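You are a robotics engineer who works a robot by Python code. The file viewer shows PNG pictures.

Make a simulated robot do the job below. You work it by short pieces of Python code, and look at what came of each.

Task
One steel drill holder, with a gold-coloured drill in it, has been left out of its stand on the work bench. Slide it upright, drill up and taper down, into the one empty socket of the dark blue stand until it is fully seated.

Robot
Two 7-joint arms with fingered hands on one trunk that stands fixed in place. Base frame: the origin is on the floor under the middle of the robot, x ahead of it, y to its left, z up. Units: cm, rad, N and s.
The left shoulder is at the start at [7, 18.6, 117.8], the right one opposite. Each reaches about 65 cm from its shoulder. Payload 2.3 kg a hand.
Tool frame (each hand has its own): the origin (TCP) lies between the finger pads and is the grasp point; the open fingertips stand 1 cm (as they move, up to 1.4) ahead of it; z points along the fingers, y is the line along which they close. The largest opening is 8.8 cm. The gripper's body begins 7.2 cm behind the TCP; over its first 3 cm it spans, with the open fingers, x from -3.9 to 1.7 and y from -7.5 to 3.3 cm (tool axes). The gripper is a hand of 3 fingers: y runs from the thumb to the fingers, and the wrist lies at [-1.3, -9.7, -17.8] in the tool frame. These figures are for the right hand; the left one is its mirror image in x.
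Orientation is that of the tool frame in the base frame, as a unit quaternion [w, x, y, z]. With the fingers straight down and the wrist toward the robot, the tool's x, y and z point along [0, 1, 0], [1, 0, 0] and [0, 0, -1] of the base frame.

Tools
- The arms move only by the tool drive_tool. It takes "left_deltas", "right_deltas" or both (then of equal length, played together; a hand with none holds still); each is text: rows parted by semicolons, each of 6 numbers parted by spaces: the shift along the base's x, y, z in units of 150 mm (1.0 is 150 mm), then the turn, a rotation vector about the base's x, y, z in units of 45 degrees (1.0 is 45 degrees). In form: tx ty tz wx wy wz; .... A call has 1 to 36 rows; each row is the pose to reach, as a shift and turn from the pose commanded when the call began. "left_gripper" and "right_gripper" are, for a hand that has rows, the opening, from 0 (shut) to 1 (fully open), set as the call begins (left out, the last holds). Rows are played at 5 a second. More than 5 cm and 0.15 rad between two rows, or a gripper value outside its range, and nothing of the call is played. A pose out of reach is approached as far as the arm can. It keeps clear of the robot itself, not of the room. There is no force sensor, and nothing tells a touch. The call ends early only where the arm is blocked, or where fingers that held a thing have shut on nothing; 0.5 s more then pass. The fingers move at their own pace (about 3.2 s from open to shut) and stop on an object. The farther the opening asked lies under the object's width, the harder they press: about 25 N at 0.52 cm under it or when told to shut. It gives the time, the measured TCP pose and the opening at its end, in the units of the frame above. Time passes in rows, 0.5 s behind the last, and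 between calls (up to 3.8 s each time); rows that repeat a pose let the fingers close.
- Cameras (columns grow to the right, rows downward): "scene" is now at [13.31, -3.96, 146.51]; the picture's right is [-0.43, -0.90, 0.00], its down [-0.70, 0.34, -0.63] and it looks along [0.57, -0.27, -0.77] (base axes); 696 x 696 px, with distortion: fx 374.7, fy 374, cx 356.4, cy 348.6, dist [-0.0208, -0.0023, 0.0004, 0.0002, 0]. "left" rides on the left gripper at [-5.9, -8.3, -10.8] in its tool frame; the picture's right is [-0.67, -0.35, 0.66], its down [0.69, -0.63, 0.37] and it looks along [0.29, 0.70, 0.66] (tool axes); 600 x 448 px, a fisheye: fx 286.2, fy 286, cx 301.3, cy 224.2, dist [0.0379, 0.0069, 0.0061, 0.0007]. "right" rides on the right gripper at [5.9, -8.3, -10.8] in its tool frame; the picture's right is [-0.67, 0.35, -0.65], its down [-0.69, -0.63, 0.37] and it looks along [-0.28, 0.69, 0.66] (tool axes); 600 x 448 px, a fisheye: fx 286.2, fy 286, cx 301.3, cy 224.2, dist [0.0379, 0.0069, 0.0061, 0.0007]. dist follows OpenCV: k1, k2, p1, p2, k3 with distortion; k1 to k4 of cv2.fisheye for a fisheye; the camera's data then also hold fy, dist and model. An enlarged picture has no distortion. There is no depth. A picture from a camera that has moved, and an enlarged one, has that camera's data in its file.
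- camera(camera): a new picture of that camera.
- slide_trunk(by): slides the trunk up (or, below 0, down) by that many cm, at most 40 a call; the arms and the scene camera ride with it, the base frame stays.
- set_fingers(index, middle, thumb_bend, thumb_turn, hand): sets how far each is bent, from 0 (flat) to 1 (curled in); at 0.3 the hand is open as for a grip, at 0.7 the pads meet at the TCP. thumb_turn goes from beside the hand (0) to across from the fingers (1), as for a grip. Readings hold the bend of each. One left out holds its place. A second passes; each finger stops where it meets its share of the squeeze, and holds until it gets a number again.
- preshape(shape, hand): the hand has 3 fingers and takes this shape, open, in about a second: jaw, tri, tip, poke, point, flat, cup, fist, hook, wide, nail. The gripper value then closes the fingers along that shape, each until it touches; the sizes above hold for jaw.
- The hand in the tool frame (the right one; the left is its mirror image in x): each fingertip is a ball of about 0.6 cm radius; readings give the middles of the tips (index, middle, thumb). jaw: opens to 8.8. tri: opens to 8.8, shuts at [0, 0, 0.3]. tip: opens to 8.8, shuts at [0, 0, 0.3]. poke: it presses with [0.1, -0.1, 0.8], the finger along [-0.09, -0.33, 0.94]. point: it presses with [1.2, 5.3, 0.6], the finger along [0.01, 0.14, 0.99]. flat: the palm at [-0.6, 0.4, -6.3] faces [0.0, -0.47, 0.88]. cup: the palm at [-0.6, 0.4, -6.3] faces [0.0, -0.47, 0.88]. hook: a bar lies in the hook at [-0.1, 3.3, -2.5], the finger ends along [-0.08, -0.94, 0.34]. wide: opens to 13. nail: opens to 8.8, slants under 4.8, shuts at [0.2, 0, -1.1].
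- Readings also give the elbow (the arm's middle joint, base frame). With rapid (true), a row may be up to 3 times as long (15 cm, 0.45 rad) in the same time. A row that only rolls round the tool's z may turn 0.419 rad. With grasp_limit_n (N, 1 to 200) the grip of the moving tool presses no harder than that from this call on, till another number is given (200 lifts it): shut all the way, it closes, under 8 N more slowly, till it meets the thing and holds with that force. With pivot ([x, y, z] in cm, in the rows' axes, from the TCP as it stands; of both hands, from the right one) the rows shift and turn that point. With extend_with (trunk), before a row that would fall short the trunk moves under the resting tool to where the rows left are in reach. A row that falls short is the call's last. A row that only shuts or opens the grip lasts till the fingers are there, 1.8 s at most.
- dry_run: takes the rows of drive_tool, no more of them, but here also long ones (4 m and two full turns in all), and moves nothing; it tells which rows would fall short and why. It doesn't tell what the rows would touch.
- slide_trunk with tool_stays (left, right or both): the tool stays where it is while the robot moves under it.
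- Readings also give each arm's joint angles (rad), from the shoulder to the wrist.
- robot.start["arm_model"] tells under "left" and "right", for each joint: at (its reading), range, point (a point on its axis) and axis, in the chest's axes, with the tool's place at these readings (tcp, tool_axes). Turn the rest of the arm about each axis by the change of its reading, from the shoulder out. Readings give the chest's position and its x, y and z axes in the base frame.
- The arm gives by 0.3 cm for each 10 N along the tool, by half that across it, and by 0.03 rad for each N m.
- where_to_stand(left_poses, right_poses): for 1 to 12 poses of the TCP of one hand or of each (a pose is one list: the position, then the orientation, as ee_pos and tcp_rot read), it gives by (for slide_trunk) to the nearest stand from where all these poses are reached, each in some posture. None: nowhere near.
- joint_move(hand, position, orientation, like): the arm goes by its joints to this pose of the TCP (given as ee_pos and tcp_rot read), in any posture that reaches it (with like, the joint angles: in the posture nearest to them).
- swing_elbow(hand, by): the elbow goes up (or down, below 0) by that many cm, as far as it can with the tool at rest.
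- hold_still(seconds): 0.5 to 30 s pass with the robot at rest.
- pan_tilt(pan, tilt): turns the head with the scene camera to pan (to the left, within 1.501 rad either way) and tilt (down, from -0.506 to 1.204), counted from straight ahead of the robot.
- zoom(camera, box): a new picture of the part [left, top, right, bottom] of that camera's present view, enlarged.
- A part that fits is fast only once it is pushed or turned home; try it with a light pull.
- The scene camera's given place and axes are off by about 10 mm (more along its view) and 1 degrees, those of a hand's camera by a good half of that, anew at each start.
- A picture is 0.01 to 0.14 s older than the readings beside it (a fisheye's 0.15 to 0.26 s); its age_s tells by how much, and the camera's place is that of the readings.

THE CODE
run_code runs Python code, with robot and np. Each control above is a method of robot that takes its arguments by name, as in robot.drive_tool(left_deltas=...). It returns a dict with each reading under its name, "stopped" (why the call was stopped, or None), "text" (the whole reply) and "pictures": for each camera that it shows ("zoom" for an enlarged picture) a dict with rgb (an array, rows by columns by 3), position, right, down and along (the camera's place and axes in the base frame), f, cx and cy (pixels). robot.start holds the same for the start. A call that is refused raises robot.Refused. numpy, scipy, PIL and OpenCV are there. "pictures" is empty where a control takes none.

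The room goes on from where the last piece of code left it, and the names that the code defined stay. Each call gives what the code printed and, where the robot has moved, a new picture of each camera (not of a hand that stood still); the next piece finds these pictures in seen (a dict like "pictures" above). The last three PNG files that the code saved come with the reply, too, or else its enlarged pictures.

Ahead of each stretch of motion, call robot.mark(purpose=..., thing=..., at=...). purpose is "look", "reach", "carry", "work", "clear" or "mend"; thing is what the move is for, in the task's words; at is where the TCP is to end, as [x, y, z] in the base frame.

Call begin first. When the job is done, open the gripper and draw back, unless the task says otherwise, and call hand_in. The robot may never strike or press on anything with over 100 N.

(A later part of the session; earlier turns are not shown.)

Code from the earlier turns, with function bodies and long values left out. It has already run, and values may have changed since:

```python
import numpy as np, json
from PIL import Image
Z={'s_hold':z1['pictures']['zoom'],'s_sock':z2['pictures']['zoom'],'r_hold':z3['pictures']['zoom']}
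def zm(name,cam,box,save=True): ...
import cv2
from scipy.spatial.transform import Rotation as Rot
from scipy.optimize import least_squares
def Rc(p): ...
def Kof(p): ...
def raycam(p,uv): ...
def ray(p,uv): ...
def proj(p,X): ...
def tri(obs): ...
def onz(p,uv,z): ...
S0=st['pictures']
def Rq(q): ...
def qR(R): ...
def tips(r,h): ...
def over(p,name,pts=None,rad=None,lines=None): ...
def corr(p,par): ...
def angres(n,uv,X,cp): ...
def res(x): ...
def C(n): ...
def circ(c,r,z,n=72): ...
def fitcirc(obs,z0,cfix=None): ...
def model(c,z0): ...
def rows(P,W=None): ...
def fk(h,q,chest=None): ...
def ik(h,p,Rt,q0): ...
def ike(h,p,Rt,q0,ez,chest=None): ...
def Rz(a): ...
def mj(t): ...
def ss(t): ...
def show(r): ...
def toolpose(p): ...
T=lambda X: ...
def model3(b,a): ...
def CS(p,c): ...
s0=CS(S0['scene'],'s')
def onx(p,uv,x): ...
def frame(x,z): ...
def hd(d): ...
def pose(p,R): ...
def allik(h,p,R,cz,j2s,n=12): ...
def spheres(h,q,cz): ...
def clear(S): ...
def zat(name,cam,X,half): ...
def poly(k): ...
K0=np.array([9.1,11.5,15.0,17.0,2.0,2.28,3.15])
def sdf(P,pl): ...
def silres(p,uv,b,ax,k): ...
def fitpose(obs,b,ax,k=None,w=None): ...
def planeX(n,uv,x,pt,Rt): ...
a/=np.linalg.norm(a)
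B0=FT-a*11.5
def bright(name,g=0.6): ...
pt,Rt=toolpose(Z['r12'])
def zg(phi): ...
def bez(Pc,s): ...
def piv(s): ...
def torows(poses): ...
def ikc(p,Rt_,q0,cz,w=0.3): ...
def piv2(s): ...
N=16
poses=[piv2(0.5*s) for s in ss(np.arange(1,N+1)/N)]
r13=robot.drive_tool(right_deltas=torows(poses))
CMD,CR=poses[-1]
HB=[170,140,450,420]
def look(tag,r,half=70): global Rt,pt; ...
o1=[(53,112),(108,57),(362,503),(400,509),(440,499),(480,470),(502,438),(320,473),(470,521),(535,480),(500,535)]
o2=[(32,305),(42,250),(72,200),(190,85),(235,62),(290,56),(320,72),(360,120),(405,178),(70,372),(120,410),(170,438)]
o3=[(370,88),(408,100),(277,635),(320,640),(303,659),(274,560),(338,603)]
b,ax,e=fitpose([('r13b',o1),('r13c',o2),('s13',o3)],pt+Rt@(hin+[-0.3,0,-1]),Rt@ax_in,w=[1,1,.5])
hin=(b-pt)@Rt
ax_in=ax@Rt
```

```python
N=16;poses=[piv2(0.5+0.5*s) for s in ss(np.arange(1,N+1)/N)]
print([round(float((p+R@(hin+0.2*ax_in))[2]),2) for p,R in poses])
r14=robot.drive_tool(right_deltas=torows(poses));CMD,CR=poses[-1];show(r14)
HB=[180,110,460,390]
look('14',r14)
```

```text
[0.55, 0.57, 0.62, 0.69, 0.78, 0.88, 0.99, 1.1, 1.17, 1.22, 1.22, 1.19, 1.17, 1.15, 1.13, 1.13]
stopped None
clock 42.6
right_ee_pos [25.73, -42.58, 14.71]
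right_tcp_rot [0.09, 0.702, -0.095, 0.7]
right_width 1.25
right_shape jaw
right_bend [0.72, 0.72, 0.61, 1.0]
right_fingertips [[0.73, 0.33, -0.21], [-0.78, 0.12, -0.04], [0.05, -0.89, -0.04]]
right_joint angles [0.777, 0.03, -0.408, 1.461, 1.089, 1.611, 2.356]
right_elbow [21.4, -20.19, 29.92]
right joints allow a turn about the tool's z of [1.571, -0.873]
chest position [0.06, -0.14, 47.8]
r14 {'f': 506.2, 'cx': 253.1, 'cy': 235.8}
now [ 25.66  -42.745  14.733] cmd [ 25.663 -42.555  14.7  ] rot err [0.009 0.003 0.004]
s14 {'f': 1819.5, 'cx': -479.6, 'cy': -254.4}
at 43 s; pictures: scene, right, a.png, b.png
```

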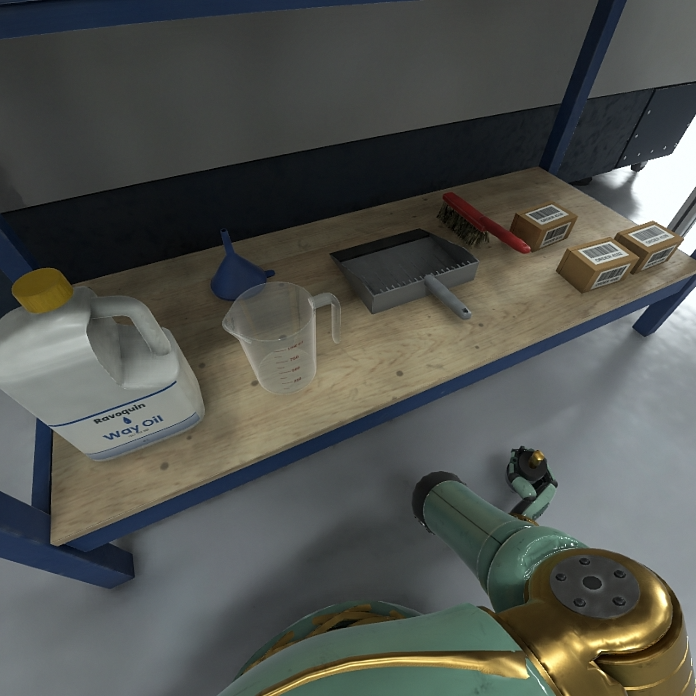

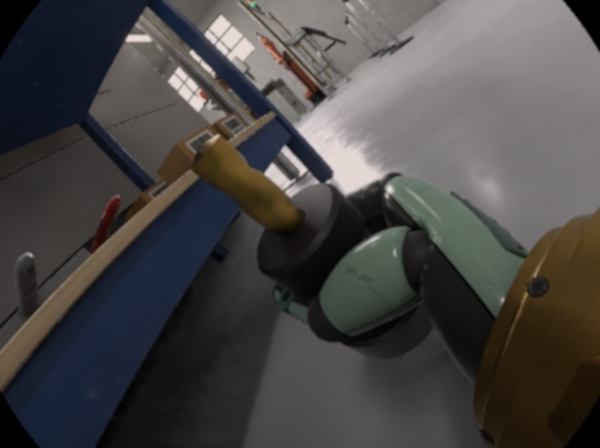

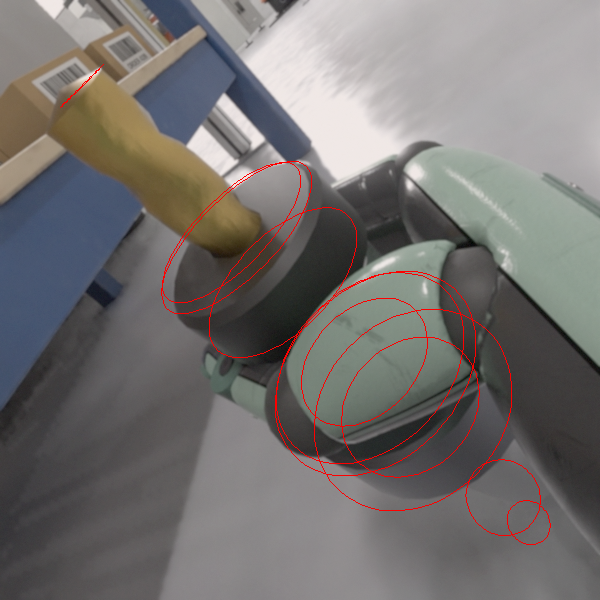

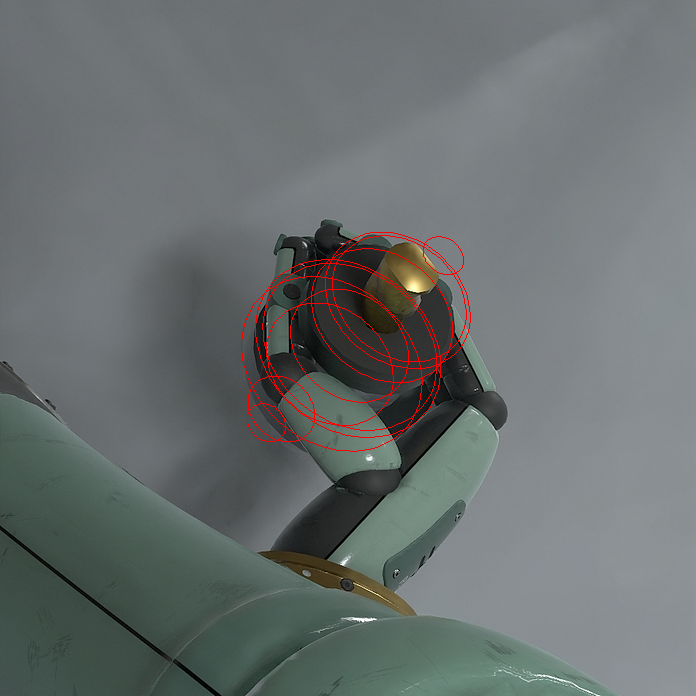

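```python
Image.fromarray(Z['r14']['rgb']).save('a.png')
zm('r14c','right',[245,170,405,330],False);bright('r14c',0.5);Image.fromarray(Z['r14c']['rgb']).save('b.png')
zm('s14c','scene',[495,438,569,512],False);bright('s14c',0.6);Image.fromarray(Z['s14c']['rgb']).save('c.png')
```

```text
r14c {'f': 998.5, 'cx': 206.8, 'cy': 198.8}
s14c {'f': 3439.7, 'cx': -1276.9, 'cy': -823.6}
at 43 s; pictures: a.png, b.png, c.png
```

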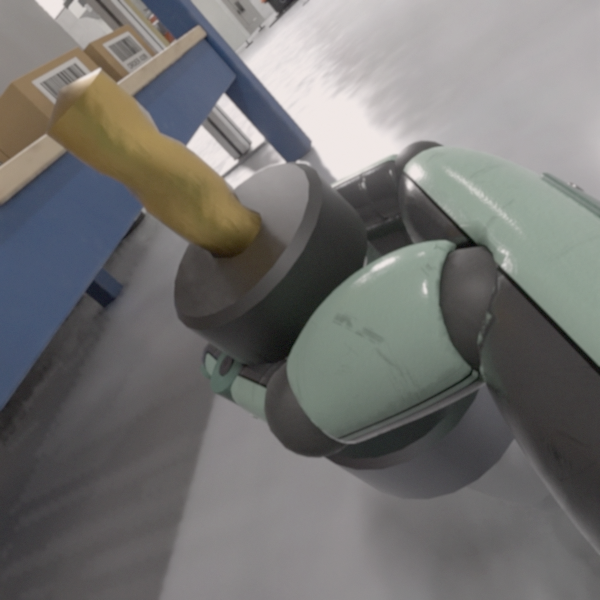

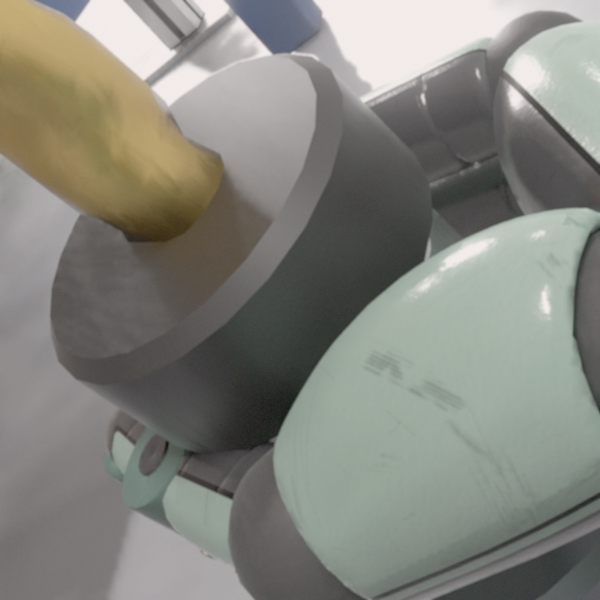

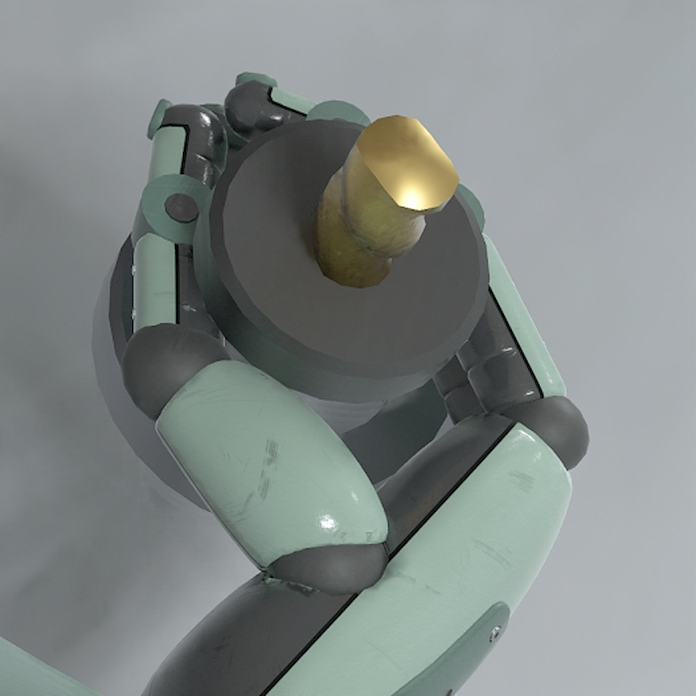

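```python
K1=K0.copy()
o1=[(47,133),(100,69),(330,462),(360,480),(390,494),(420,498),(460,488),(495,465),(513,440)]
o2=[(51,322),(60,262),(82,216),(200,82),(250,57),(300,53),(335,76),(375,113),(415,158),(432,205),(75,378),(120,410),(180,448)]
o3=[(93,330),(103,285),(125,243),(100,395),(130,445),(180,493),(196,250),(204,300),(235,350),(340,400),(400,395),(470,335),(490,275),(240,152),(290,121),(398,115),(460,182)]
b,ax,e=fitpose([('r14',o1),('r14c',o2),('s14c',o3)],pt+Rt@hin,Rt@ax_in,w=[1,1,.6])
print(b,ax,e.round(2));hin=(b-pt)@Rt;ax_in=ax@Rt
print('in tool: axis',ax_in,'flange top',hin+ax_in*11.5,'nut bottom',hin+ax_in*15,'base',hin)
b2,ax2,e2=fitpose([('r14',o1),('r14c',o2)],b,ax);print('hand cam only',(b2-pt)@Rt,ax2@Rt,(b2+15*ax2-pt)@Rt,e2.std())
over(C('r14'),'a',lines=model3(b,ax));over(C('s14c'),'b',pt+(Rt@np.array(r14['right_fingertips']).T).T,0.6,lines=model3(b,ax))
```

```text
[ 23.839 -45.394   1.202] [-0.09   0.244  0.966] [ 0.24  0.13 -0.12 -0.13 -0.02  0.08  0.02 -0.64 -0.03 -0.08 -0.11 -0.13 -0.02  0.04  0.04 -0.06 -0.    0.01 -0.1  -0.04 -0.03 -0.06  0.17  0.06
 -0.04  0.32  0.34  0.37 -0.68 -0.8  -0.92 -0.79 -0.58 -0.19 -0.18 -0.05  0.13  0.17 -0.09]
in tool: axis [ 0.963 -0.22  -0.155] flange top [-2.436  0.606 -2.782] nut bottom [ 0.935 -0.165 -3.325] base [-13.512   3.137  -1.001]
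hand cam only [-13.491   3.242  -0.906] [ 0.961 -0.224 -0.16 ] [ 0.929 -0.116 -3.307] 0.14696552629462623
at 43 s; pictures: a.png, b.png
```

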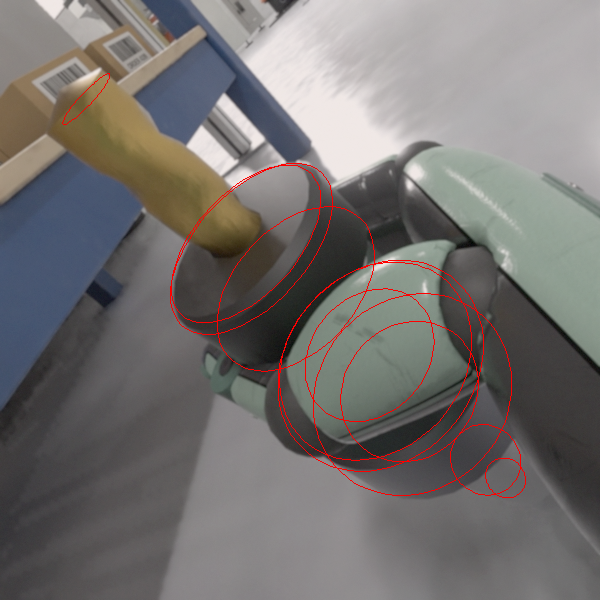

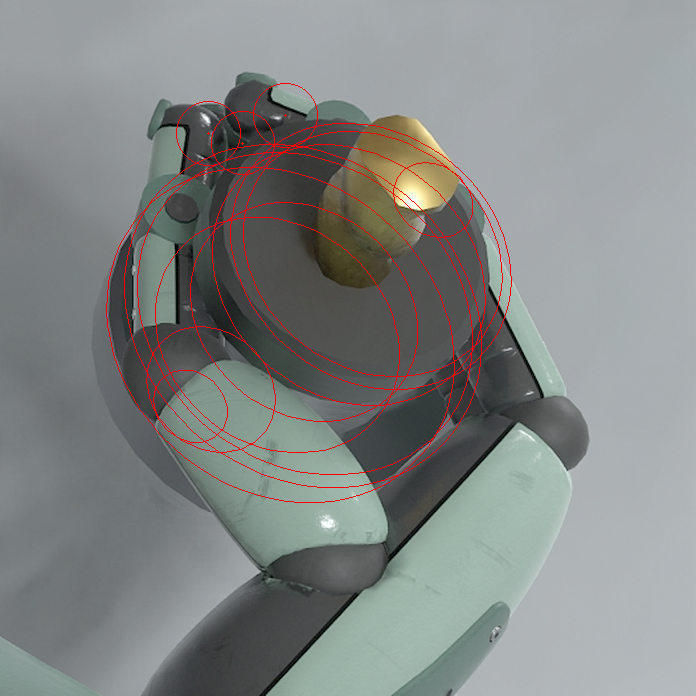

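```python
def upright(heading,axt):
    # tool orientation with the holder's axis vertical and the tool's z at this heading
    axt=axt/np.linalg.norm(axt);zt=np.array([0,0,1.])-axt*axt[2];zt/=np.linalg.norm(zt)
    A=np.array([axt,np.cross(zt,axt),zt]).T
    return frame([0,0,1],hd(heading))@A.T
for cz in [117.8,127.8]:
  for hdg in [50,65,80]:
    R=upright(hdg,ax_in);print('chest',cz,'heading',hdg,robot.where_to_stand(right_poses=[pose(np.array([51.15,-8.45,z])-R@hin,R) for z in(90.5,102)])['text'])
    for z in [102,90.5]:
        for j2 in [0.0,0.3]:
            q,e=ike('right',np.array([51.15,-8.45,z])-R@hin,R,np.array([1.8,0.1,0.3,1.7,-0.2,1.3,1.3]),j2,np.array([.46,0,cz]));S=spheres('right',q,cz)
            print('   ',z,q.round(2),round(e,2),'elbow',S[8,:3].round(0),'cam',S[5,:3].round(0),'wrist',S[6,:3].round(0))
```

```text
chest 117.8 heading 50 by: 50.0
    102 [2.54 0.   0.24 1.98 0.02 0.73 1.51] 0.0 elbow [ 22. -18. 136.] cam [ 42.  -9. 125.] wrist [ 34. -13. 119.]
    102 [2.43 0.3  0.49 1.98 0.19 0.77 1.01] 0.0 elbow [ 23. -24. 133.] cam [ 42.  -9. 125.] wrist [ 34. -13. 119.]
    90.5 [ 2.09  0.    0.23  1.88 -0.05  1.07  1.46] 0.0 elbow [ 28. -18. 127.] cam [ 42.  -9. 113.] wrist [ 34. -13. 108.]
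    90.5 [ 1.97  0.3   0.51  1.88 -0.09  1.04  1.07] 0.0 elbow [ 28. -24. 125.] cam [ 42.  -9. 113.] wrist [ 34. -13. 108.]
chest 117.8 heading 65 by: 60.0
    102 [ 2.52  0.    0.05  1.91 -0.63  0.76  1.99] 0.0 elbow [ 22. -18. 135.] cam [ 42. -11. 125.] wrist [ 36. -17. 119.]
    102 [ 2.46  0.3   0.3   1.91 -0.49  0.59  1.54] 0.0 elbow [ 23. -25. 134.] cam [ 42. -11. 125.] wrist [ 36. -17. 119.]
    90.5 [ 2.09  0.    0.05  1.8  -0.51  1.03  1.76] 0.0 elbow [ 28. -18. 127.] cam [ 42. -11. 113.] wrist [ 36. -17. 108.]
    90.5 [ 2.03  0.3   0.33  1.8  -0.54  0.87  1.41] 0.0 elbow [ 28. -24. 126.] cam [ 42. -11. 113.] wrist [ 36. -17. 108.]
chest 117.8 heading 80 by: 60.0
    102 [ 2.43  0.   -0.1   1.73 -1.1   0.95  2.34] 0.0 elbow [ 24. -19. 134.] cam [ 43. -14. 125.] wrist [ 39. -21. 119.]
    102 [ 2.42  0.3   0.18  1.73 -1.24  0.65  2.17] 0.0 elbow [ 23. -25. 133.] cam [ 43. -14. 125.] wrist [ 39. -21. 119.]
    90.5 [ 2.03  0.   -0.1   1.62 -0.91  1.1   2.05] 0.0 elbow [ 29. -19. 126.] cam [ 43. -14. 113.] wrist [ 39. -21. 108.]
    90.5 [ 2.01  0.3   0.21  1.62 -1.08  0.83  1.84] 0.0 elbow [ 28. -25. 125.] cam [ 43. -14. 113.] wrist [ 39. -21. 108.]
chest 127.8 heading 50 by: 50.0
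    102 [ 2.15  0.    0.23  1.91 -0.04  1.04  1.47] 0.0 elbow [ 27. -18. 139.] cam [ 42.  -9. 125.] wrist [ 34. -13. 119.]
    102 [ 2.04  0.3   0.51  1.91 -0.05  1.02  1.07] 0.0 elbow [ 28. -24. 136.] cam [ 42.  -9. 125.] wrist [ 34. -13. 119.]
    90.5 [ 1.67  0.    0.23  1.57 -0.14  1.17  1.44] 0.0 elbow [ 30. -18. 128.] cam [ 42.  -9. 113.] wrist [ 34. -13. 108.]
    90.5 [ 1.53  0.3   0.61  1.57 -0.31  1.09  1.06] 0.0 elbow [ 29. -24. 125.] cam [ 42.  -9. 113.] wrist [ 34. -13. 108.]
chest 127.8 heading 65 by: 60.0
    102 [ 2.15  0.    0.05  1.83 -0.51  1.01  1.78] 0.0 elbow [ 27. -18. 138.] cam [ 42. -11. 125.] wrist [ 36. -17. 119.]
    102 [ 2.09  0.3   0.32  1.83 -0.53  0.84  1.42] 0.0 elbow [ 27. -24. 137.] cam [ 42. -11. 125.] wrist [ 36. -17. 119.]
    90.5 [ 1.67  0.    0.05  1.49 -0.5   1.12  1.7 ] 0.0 elbow [ 30. -18. 128.] cam [ 42. -11. 113.] wrist [ 36. -17. 108.]
    90.5 [ 1.6   0.3   0.43  1.49 -0.67  0.94  1.38] 0.0 elbow [ 29. -24. 126.] cam [ 42. -11. 113.] wrist [ 36. -17. 108.]
chest 127.8 heading 80 by: 60.0
    102 [ 2.09  0.   -0.1   1.65 -0.93  1.09  2.08] 0.0 elbow [ 28. -19. 137.] cam [ 43. -14. 125.] wrist [ 39. -21. 119.]
    102 [ 2.07  0.3   0.2   1.65 -1.08  0.81  1.87] 0.0 elbow [ 27. -25. 137.] cam [ 43. -14. 125.] wrist [ 39. -21. 119.]
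    90.5 [ 1.62  0.   -0.11  1.3  -0.84  1.16  1.99] 0.0 elbow [ 30. -19. 127.] cam [ 43. -14. 113.] wrist [ 39. -21. 108.]
    90.5 [ 1.59  0.3   0.33  1.3  -1.14  0.88  1.78] 0.0 elbow [ 29. -24. 126.] cam [ 43. -14. 113.] wrist [ 39. -21. 108.]
at 43 s; pictures: scene
```

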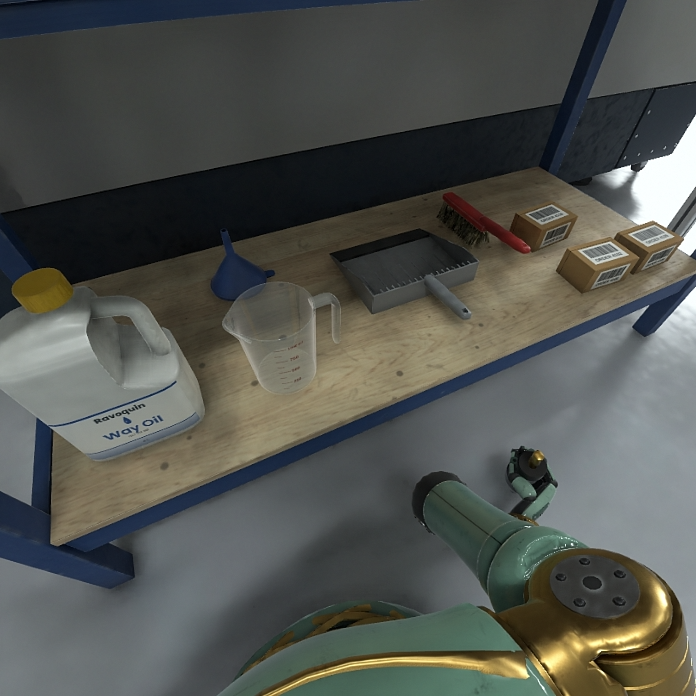

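```python
def slerp(Ra,Rb,s): return Rot.from_rotvec(s*Rot.from_matrix(Rb@Ra.T).as_rotvec()).as_matrix()@Ra
gin=hin+13.3*ax_in;g0=CMD+CR@gin;Rn=upright(-10,ax_in);g1=g0+[0,0.5,3.0]
N=8;poses=[]
for s in ss(np.arange(1,N+1)/N):
    R=slerp(CR,Rn,s);poses.append((g0+(g1-g0)*s-R@gin,R))
print([round(float((p+R@(hin+0.2*ax_in))[2]),2) for p,R in poses])
dr=robot.dry_run(right_deltas=torows(poses));print(dr['text'])
if dr['text'].startswith('every row'):
    robot.mark(purpose='mend',thing='steel drill holder (bring it back up to the bench)',at=[25.7,-42,92.5])
    r15=robot.drive_tool(right_deltas=torows(poses));CMD,CR=poses[-1];show(r15)
    look('15',r15,45)
    def diffimg(n1,n2,name='c'):
        g1_=cv2.cvtColor(Z[n1]['rgb'],cv2.COLOR_RGB2GRAY);g2_=cv2.cvtColor(Z[n2]['rgb'],cv2.COLOR_RGB2GRAY)
        Image.fromarray(np.dstack([g1_,g2_,g2_])).save(name+'.png')
    diffimg('r14','r15')
```

```text
[1.47, 1.71, 2.07, 2.52, 3.0, 3.44, 3.77, 3.9]
every row is in reach
right fingertips at the last pose, as now bent (base frame): [[25.7, -42.4, 17.9], [25.6, -41.8, 16.5], [25.8, -41.2, 17.4]]
stopped None
clock 44.6
right_ee_pos [25.83, -41.96, 17.38]
right_tcp_rot [-0.017, 0.744, -0.154, 0.65]
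right_width 1.33
right_shape jaw
right_bend [0.73, 0.73, 0.61, 1.0]
right_fingertips [[0.85, 0.24, -0.25], [-0.82, 0.02, -0.1], [0.04, -0.84, -0.13]]
right_joint angles [0.967, -0.009, -0.494, 1.92, 0.789, 1.616, 2.688]
right_elbow [24.53, -19.33, 33.21]
right joints allow a turn about the tool's z of [1.222, -4.887]
chest position [0.07, -0.14, 47.8]
r15 {'f': 506.2, 'cx': 253.1, 'cy': 235.8}
now [ 25.588 -42.191  17.263] cmd [ 25.752 -41.953  17.246] rot err [ 0.004  0.001 -0.002]
s15 {'f': 2831.9, 'cx': -967.6, 'cy': -571.5}
at 45 s; pictures: scene, right, a.png, b.png, c.png
```

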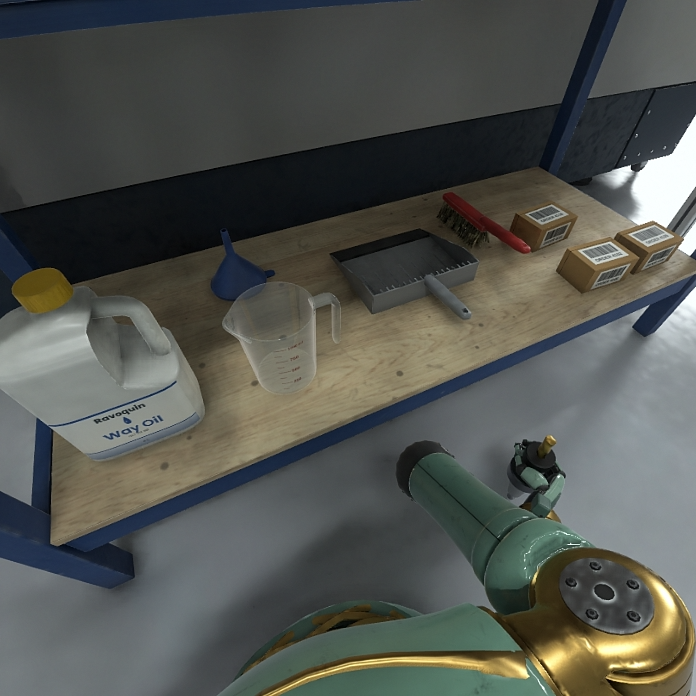

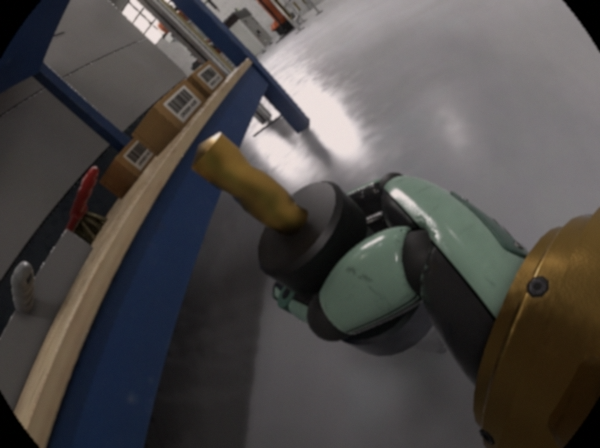

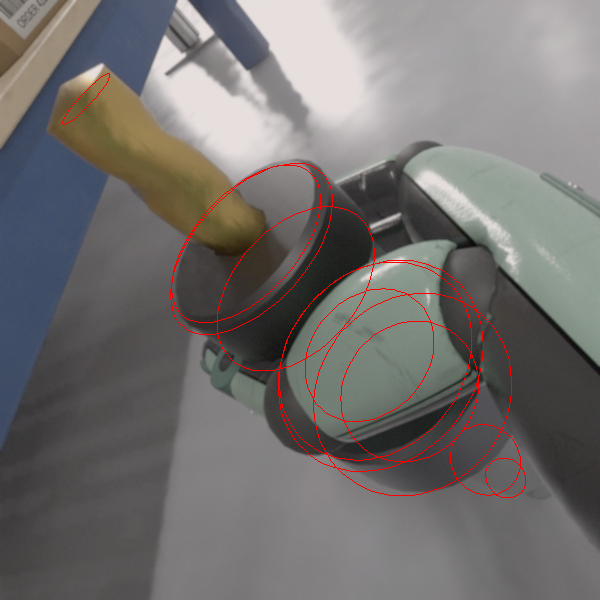

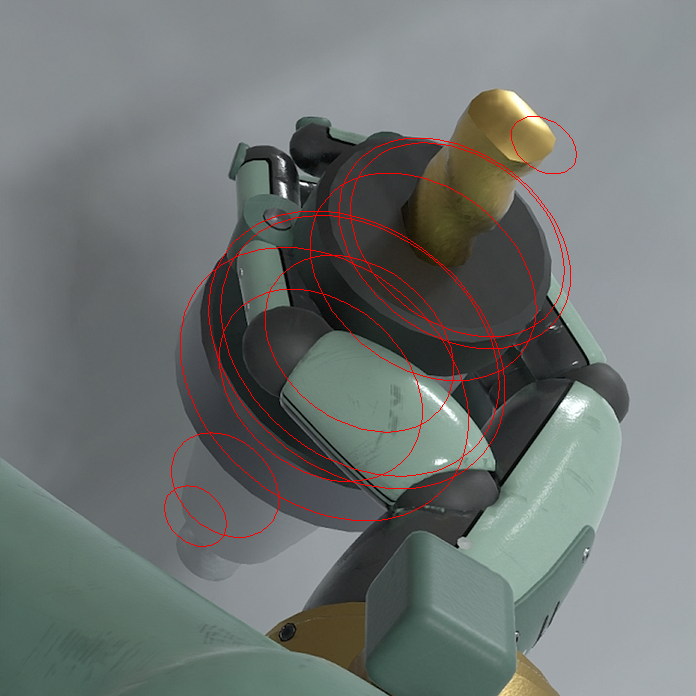

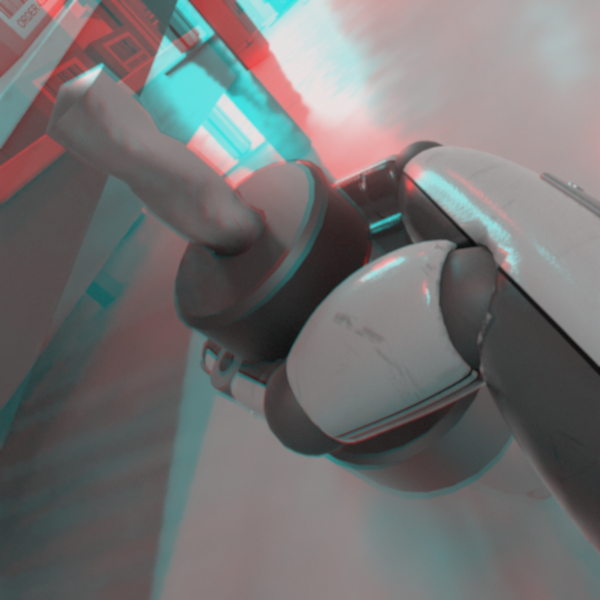

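```python
S=spheres('right',np.array(r15['right_joint angles']),47.8);print('max x',(S[:,0]+S[:,3]).max())
r16=robot.slide_trunk(by=36);print(r16['text']);CMD=CMD+[0,0,36]
look('16',r16,45);diffimg('r15','r16')
```

```text
max x 31.263459579134363
clock: 49.8
left_ee_pos: [22.58, 40.78, 78.59]
left_tcp_rot: [0.0, 0.5, 0.866, 0.0]
left_width: 8.73
left_shape: jaw
left_bend: [0.3, 0.3, 0.3, 0.97]
left_fingertips: [[-0.47, 4.85, 0.26], [0.88, 4.98, 0.38], [0.06, -4.96, 0.09]]
left_joint angles: [2.3, 1.995, 1.834, 2.243, 1.456, 1.986, -2.555]
left_elbow: [1.1, 40.12, 79.09]
right_ee_pos: [25.73, -42.12, 53.14]
right_tcp_rot: [-0.017, 0.744, -0.151, 0.651]
right_width: 1.32
right_shape: jaw
right_bend: [0.72, 0.75, 0.62, 1.0]
right_fingertips: [[0.39, 0.3, 0.04], [-0.91, -0.24, -0.42], [-0.02, -0.78, -0.12]]
right_joint angles: [0.953, -0.023, -0.506, 1.916, 0.806, 1.606, 2.702]
right_elbow: [24.37, -19.09, 68.85]
trunk travel left (down, up): [-39.6, 44.4]
chest position: [0.08, -0.1, 83.81]
chest axes: [[1.0, 0.0, -0.0031], [0.0, 1.0, 0.001], [0.0031, -0.001, 1.0]]
head pan, tilt: [-0.449, 0.881]
r16 {'f': 506.2, 'cx': 253.1, 'cy': 235.8}
now [ 25.699 -42.162  53.053] cmd [ 25.752 -41.953  53.246] rot err [ 0.004 -0.001 -0.002]
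s16 {'f': 2831.9, 'cx': -967.6, 'cy': -579.0}
at 50 s; pictures: scene, right, left, a.png, b.png, c.png
```

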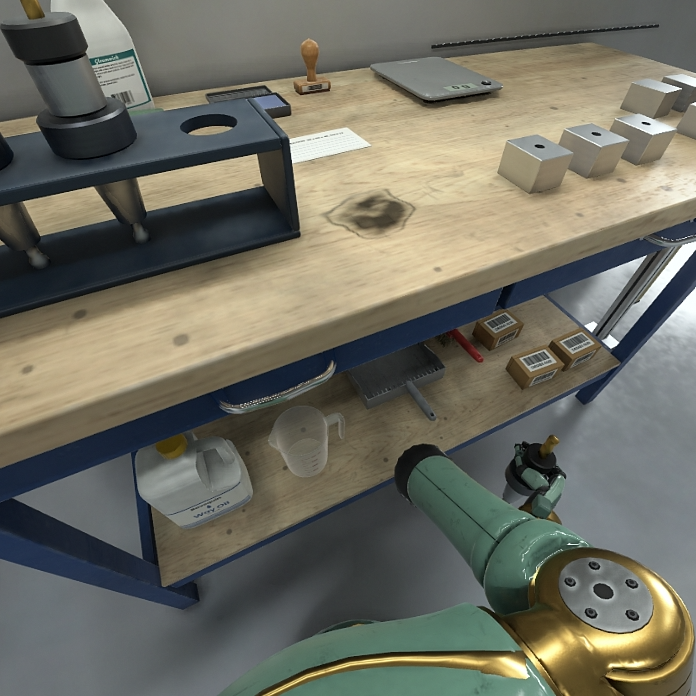

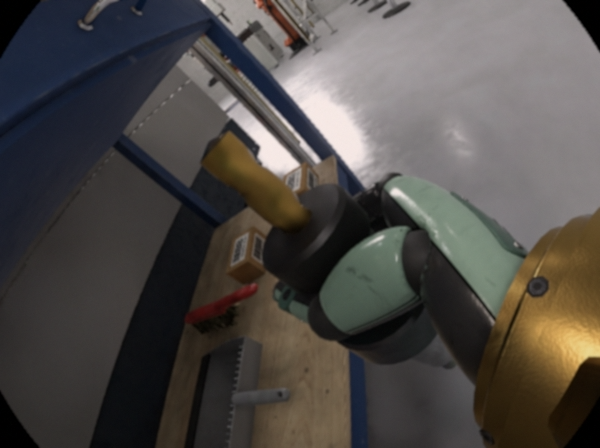

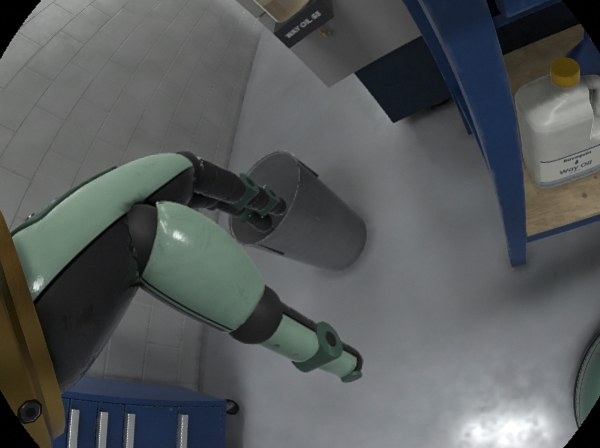

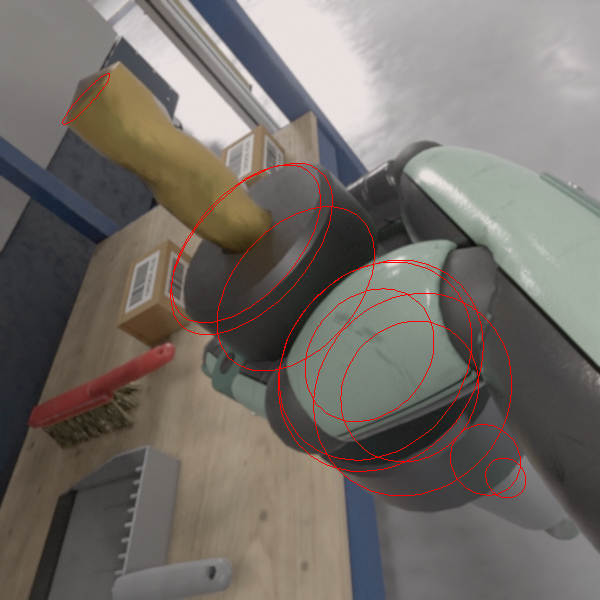

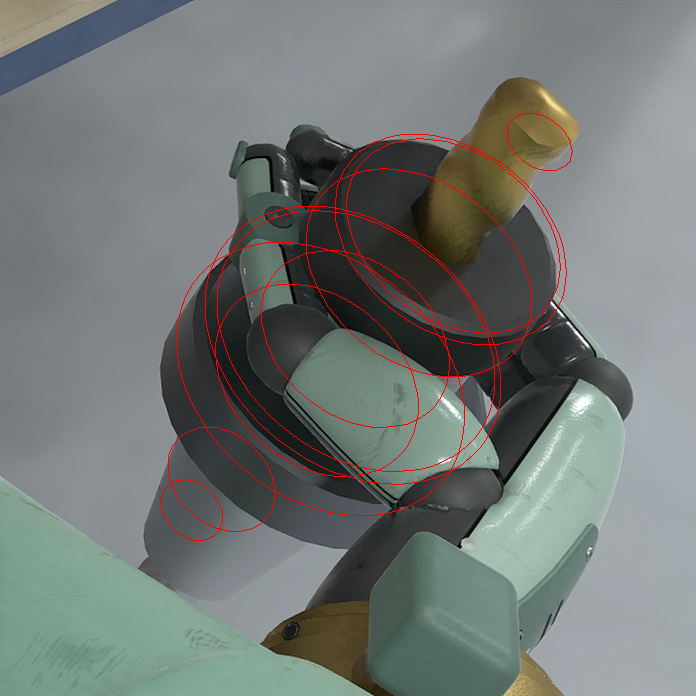

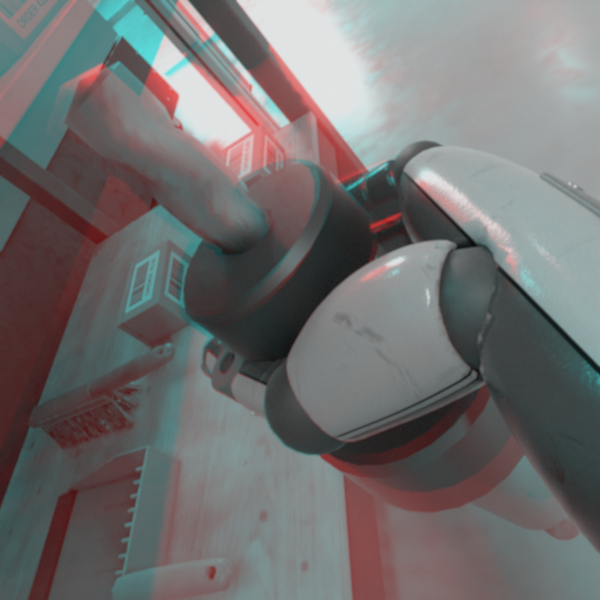

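```python
zm('s16n','scene',[0,0,180,180],False);bright('s16n',0.7);Image.fromarray(Z['s16n']['rgb']).save('a.png')
Image.fromarray(Z['r16']['rgb']).save('b.png')
zm('r16c','right',[245,170,405,330],False);bright('r16c',0.5);Image.fromarray(Z['r16c']['rgb']).save('c.png')
```

```text
s16n {'f': 1319.2, 'cx': 1323.0, 'cy': 1296.8}
r16c {'f': 998.5, 'cx': 206.8, 'cy': 198.8}
at 50 s; pictures: a.png, b.png, c.png
```

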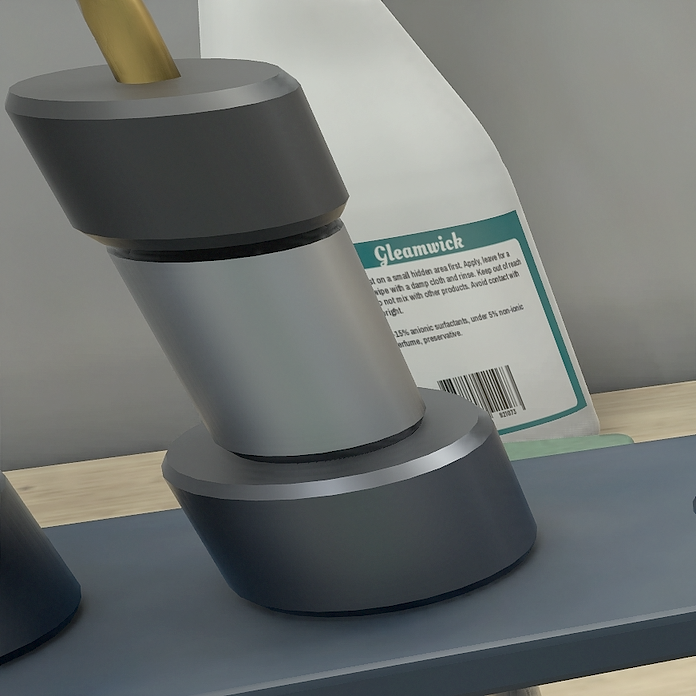

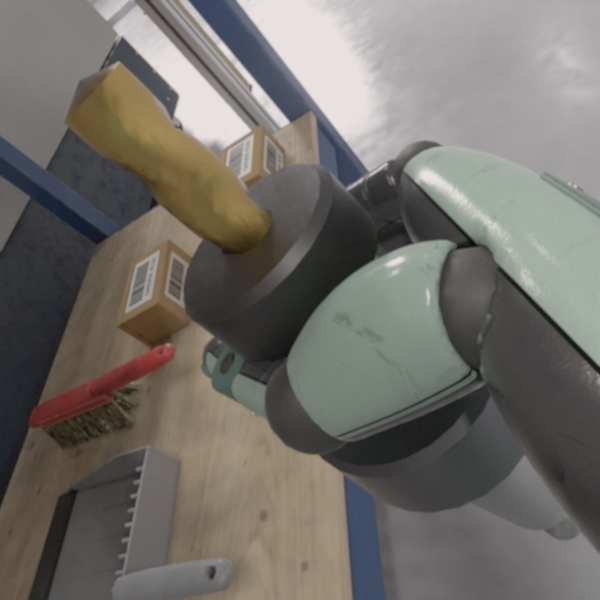

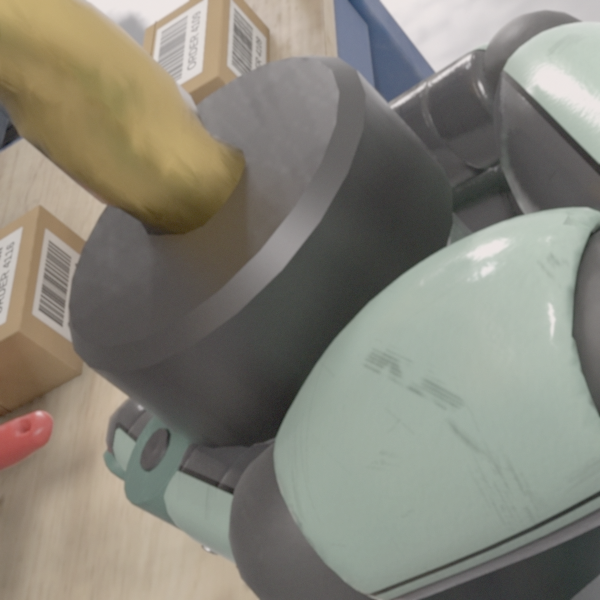

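```python
on=[(7,93),(5,110),(72,228),(283,68),(300,86),(348,200),(115,265),(212,435),(350,238),(420,395),(163,462),(165,482),(228,582),(495,428),(536,530),(500,578),(400,610),(300,614),(250,602),(100,63),(200,58),(180,435),(470,398)]
def poly(k):
    f0,f1,n0,n1,rb,rn,rf=k[:7];rd,hd_=(k[7],k[8]) if len(k)>7 else (0.76,21.2)
    return np.array([(-1,0.0),(0.5,0.0),(0.75,0.45),(0.75,0.85),(0.5,1.3),(0.5,2.55),(1.27,2.55),(2.22,f0),(rf-.2,f0),(rf,f0+.2),(rf,f1-.2),(rf-.2,f1),(rb,f1),(rb,n0),(rn-.2,n0),(rn,n0+.2),(rn,n1-.2),(rn-.2,n1),(rd,n1),(rd,hd_),(0,hd_+.45),(-1,hd_+.45)])
def f(x):
    k=np.r_[9.1,x[3:8],3.15]
    return np.r_[silres(C('s16n'),on,x[:3],np.array([0,0,1.]),k),(x[0]-51.1)*.2]
s=least_squares(f,[51.1,0.55,90.7,11.6,15.0,17.2,2.0,2.25],diff_step=1e-4,loss='soft_l1',f_scale=0.05);print(s.x,s.fun.round(2))
K1=np.r_[9.1,s.x[3:8],3.15,0.8,21.3]
o1=[(66,122),(120,61),(322,457),(350,478),(390,504),(425,512),(465,505),(490,514),(525,528),(560,539),(578,533)]
o2=[(68,325),(75,275),(100,218),(205,97),(250,71),(295,56),(335,57),(362,73),(400,114),(440,162),(453,205),(88,365),(135,402),(190,439)]
o3=[(161,365),(175,320),(205,275),(170,415),(210,480),(270,528),(330,547),(145,535),(160,480),(215,598),(270,565),(520,77),(578,125),(555,275),(540,228),(400,140),(360,150)]
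b,ax,e=fitpose([('r16',o1),('r16c',o2)],pt+Rt@hin,Rt@ax_in,k=K1)
print(b,ax,e.round(2));hin=(b-pt)@Rt;ax_in=ax@Rt
print('in tool: axis',ax_in,'flange top',hin+ax_in*K1[1],'nut bottom',hin+ax_in*K1[2],'base',hin)
o14=[(47,133),(100,69),(330,462),(360,480),(390,494),(420,498),(460,488)]
o14c=[(51,322),(60,262),(82,216),(200,82),(250,57),(300,53),(335,76),(375,113),(415,158),(432,205),(75,378),(120,410),(180,448)]
p14,R14=toolpose(Z['r14']);b4,ax4,e4=fitpose([('r14',o14),('r14c',o14c)],p14+R14@hin,R14@ax_in,k=K1)
print('before: axis',ax4@R14,'nut bottom',(b4+K1[2]*ax4-p14)@R14,e4.round(2))
PROF=[(0.75,0.6),(1.27,2.55),(3.15,9.3),(3.15,K1[1]-.2),(K1[5],K1[2]+.2),(K1[5],K1[3]-.2),(K1[5]-.2,K1[3]),(0.8,21.3)]
over(C('r16'),'a',lines=model3(b,ax))
zm('s16c','scene',[500,430,574,504],False);bright('s16c',0.6);Image.fromarray(Z['s16c']['rgb']).save('b.png')
```

```text
[51.112  0.449 90.708 11.515 15.037 17.071  1.989  2.296] [-0.01 -0.01  0.    0.02 -0.   -0.   -0.01 -0.18  0.01 -0.1   0.03  0.02 -0.02 -0.03 -0.01 -0.17 -1.54 -0.    0.03 -0.18 -0.01  0.05  0.07  0.  ]
[ 21.029 -39.936  39.48 ] [ 0.091 -0.121  0.988] [ 0.08  0.11 -0.02 -0.02 -0.02 -0.02 -0.01  0.03 -0.03  0.04 -0.01 -0.   -0.04 -0.03 -0.01 -0.04 -0.03 -0.04  0.01  0.01 -0.02 -0.01  0.    0.02
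 -0.02]
in tool: axis [ 0.991 -0.125 -0.044] flange top [-2.709  0.441 -3.328] nut bottom [ 0.781  0.002 -3.482] base [-14.124   1.877  -2.824]
before: axis [ 0.98  -0.191 -0.059] nut bottom [ 0.942 -0.068 -3.314] [ 0.06  0.11  0.02  0.02 -0.01 -0.02 -0.03 -0.03 -0.04 -0.06 -0.03 -0.01 -0.01 -0.02  0.01 -0.03 -0.01 -0.02  0.   -0.  ]
s16c {'f': 3439.7, 'cx': -1323.0, 'cy': -749.7}
at 50 s; pictures: a.png, b.png
```

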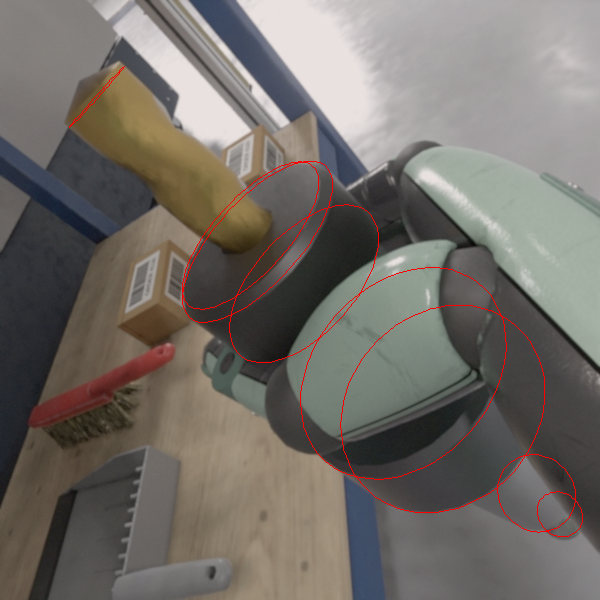

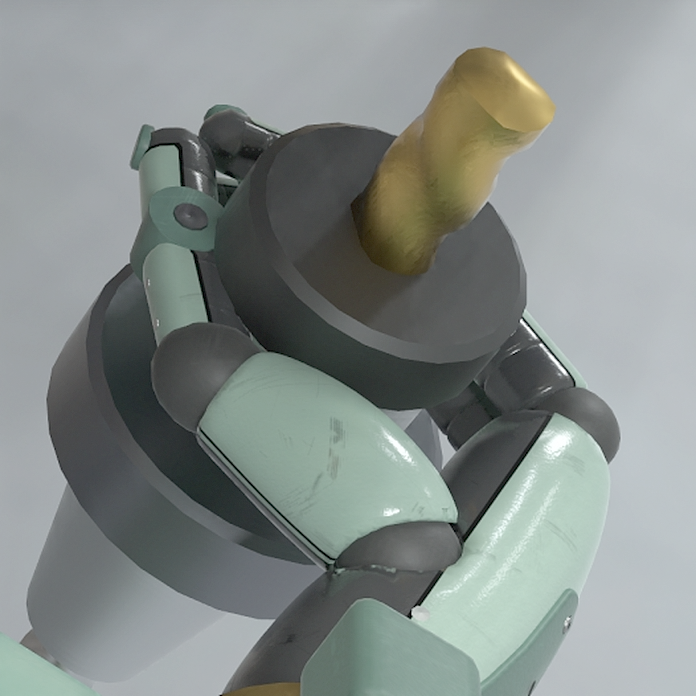

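```python
s16f=CS(robot.camera(camera='scene')['pictures']['scene'],'s')
s7f=dict(S0['scene']);s7f.update({k:Z['s8'][k] for k in('position','right','down','along')});s7f=CS(s7f,'s')
X,e=tri([(s7f,(217,372)),(s16f,(232,408)),(s0,(288,513))]);print('handle',X,e)
if X[0]>32.5:
    r17=robot.slide_trunk(by=39);print(r17['text']);CMD=CMD+[0,0,39]
    look('17',r17,45);diffimg('r16','r17')
```

```text
handle [35.08 -2.2  81.02] [0.2, 0.24, 0.41]
clock: 55.1
left_ee_pos: [22.41, 40.87, 117.6]
left_tcp_rot: [-0.001, 0.499, 0.866, 0.001]
left_width: 8.73
left_shape: jaw
left_bend: [0.3, 0.3, 0.3, 0.97]
left_fingertips: [[-0.47, 4.85, 0.26], [0.88, 4.98, 0.38], [0.06, -4.96, 0.09]]
left_joint angles: [2.311, 2.004, 1.827, 2.248, 1.452, 1.99, -2.559]
left_elbow: [1.06, 40.35, 117.94]
right_ee_pos: [25.83, -42.08, 92.03]
right_tcp_rot: [-0.016, 0.743, -0.152, 0.651]
right_width: 1.32
right_shape: jaw
right_bend: [0.72, 0.76, 0.62, 1.0]
right_fingertips: [[0.39, 0.41, -0.02], [-0.79, -0.38, -0.57], [-0.02, -0.78, -0.12]]
right_joint angles: [0.946, -0.024, -0.508, 1.909, 0.81, 1.602, 2.7]
right_elbow: [24.26, -18.88, 107.69]
trunk travel left (down, up): [-78.6, 5.4]
chest position: [0.32, -0.08, 122.84]
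chest axes: [[1.0, 0.0, -0.0029], [0.0, 1.0, 0.001], [0.0029, -0.001, 1.0]]
head pan, tilt: [-0.449, 0.881]
r17 {'f': 506.2, 'cx': 253.1, 'cy': 235.8}
now [ 25.814 -42.263  92.088] cmd [ 25.752 -41.953  92.246] rot err [ 0.001  0.001 -0.002]
s17 {'f': 2831.9, 'cx': -967.6, 'cy': -609.7}
at 55 s; pictures: scene, right, left, a.png, b.png, c.png
```

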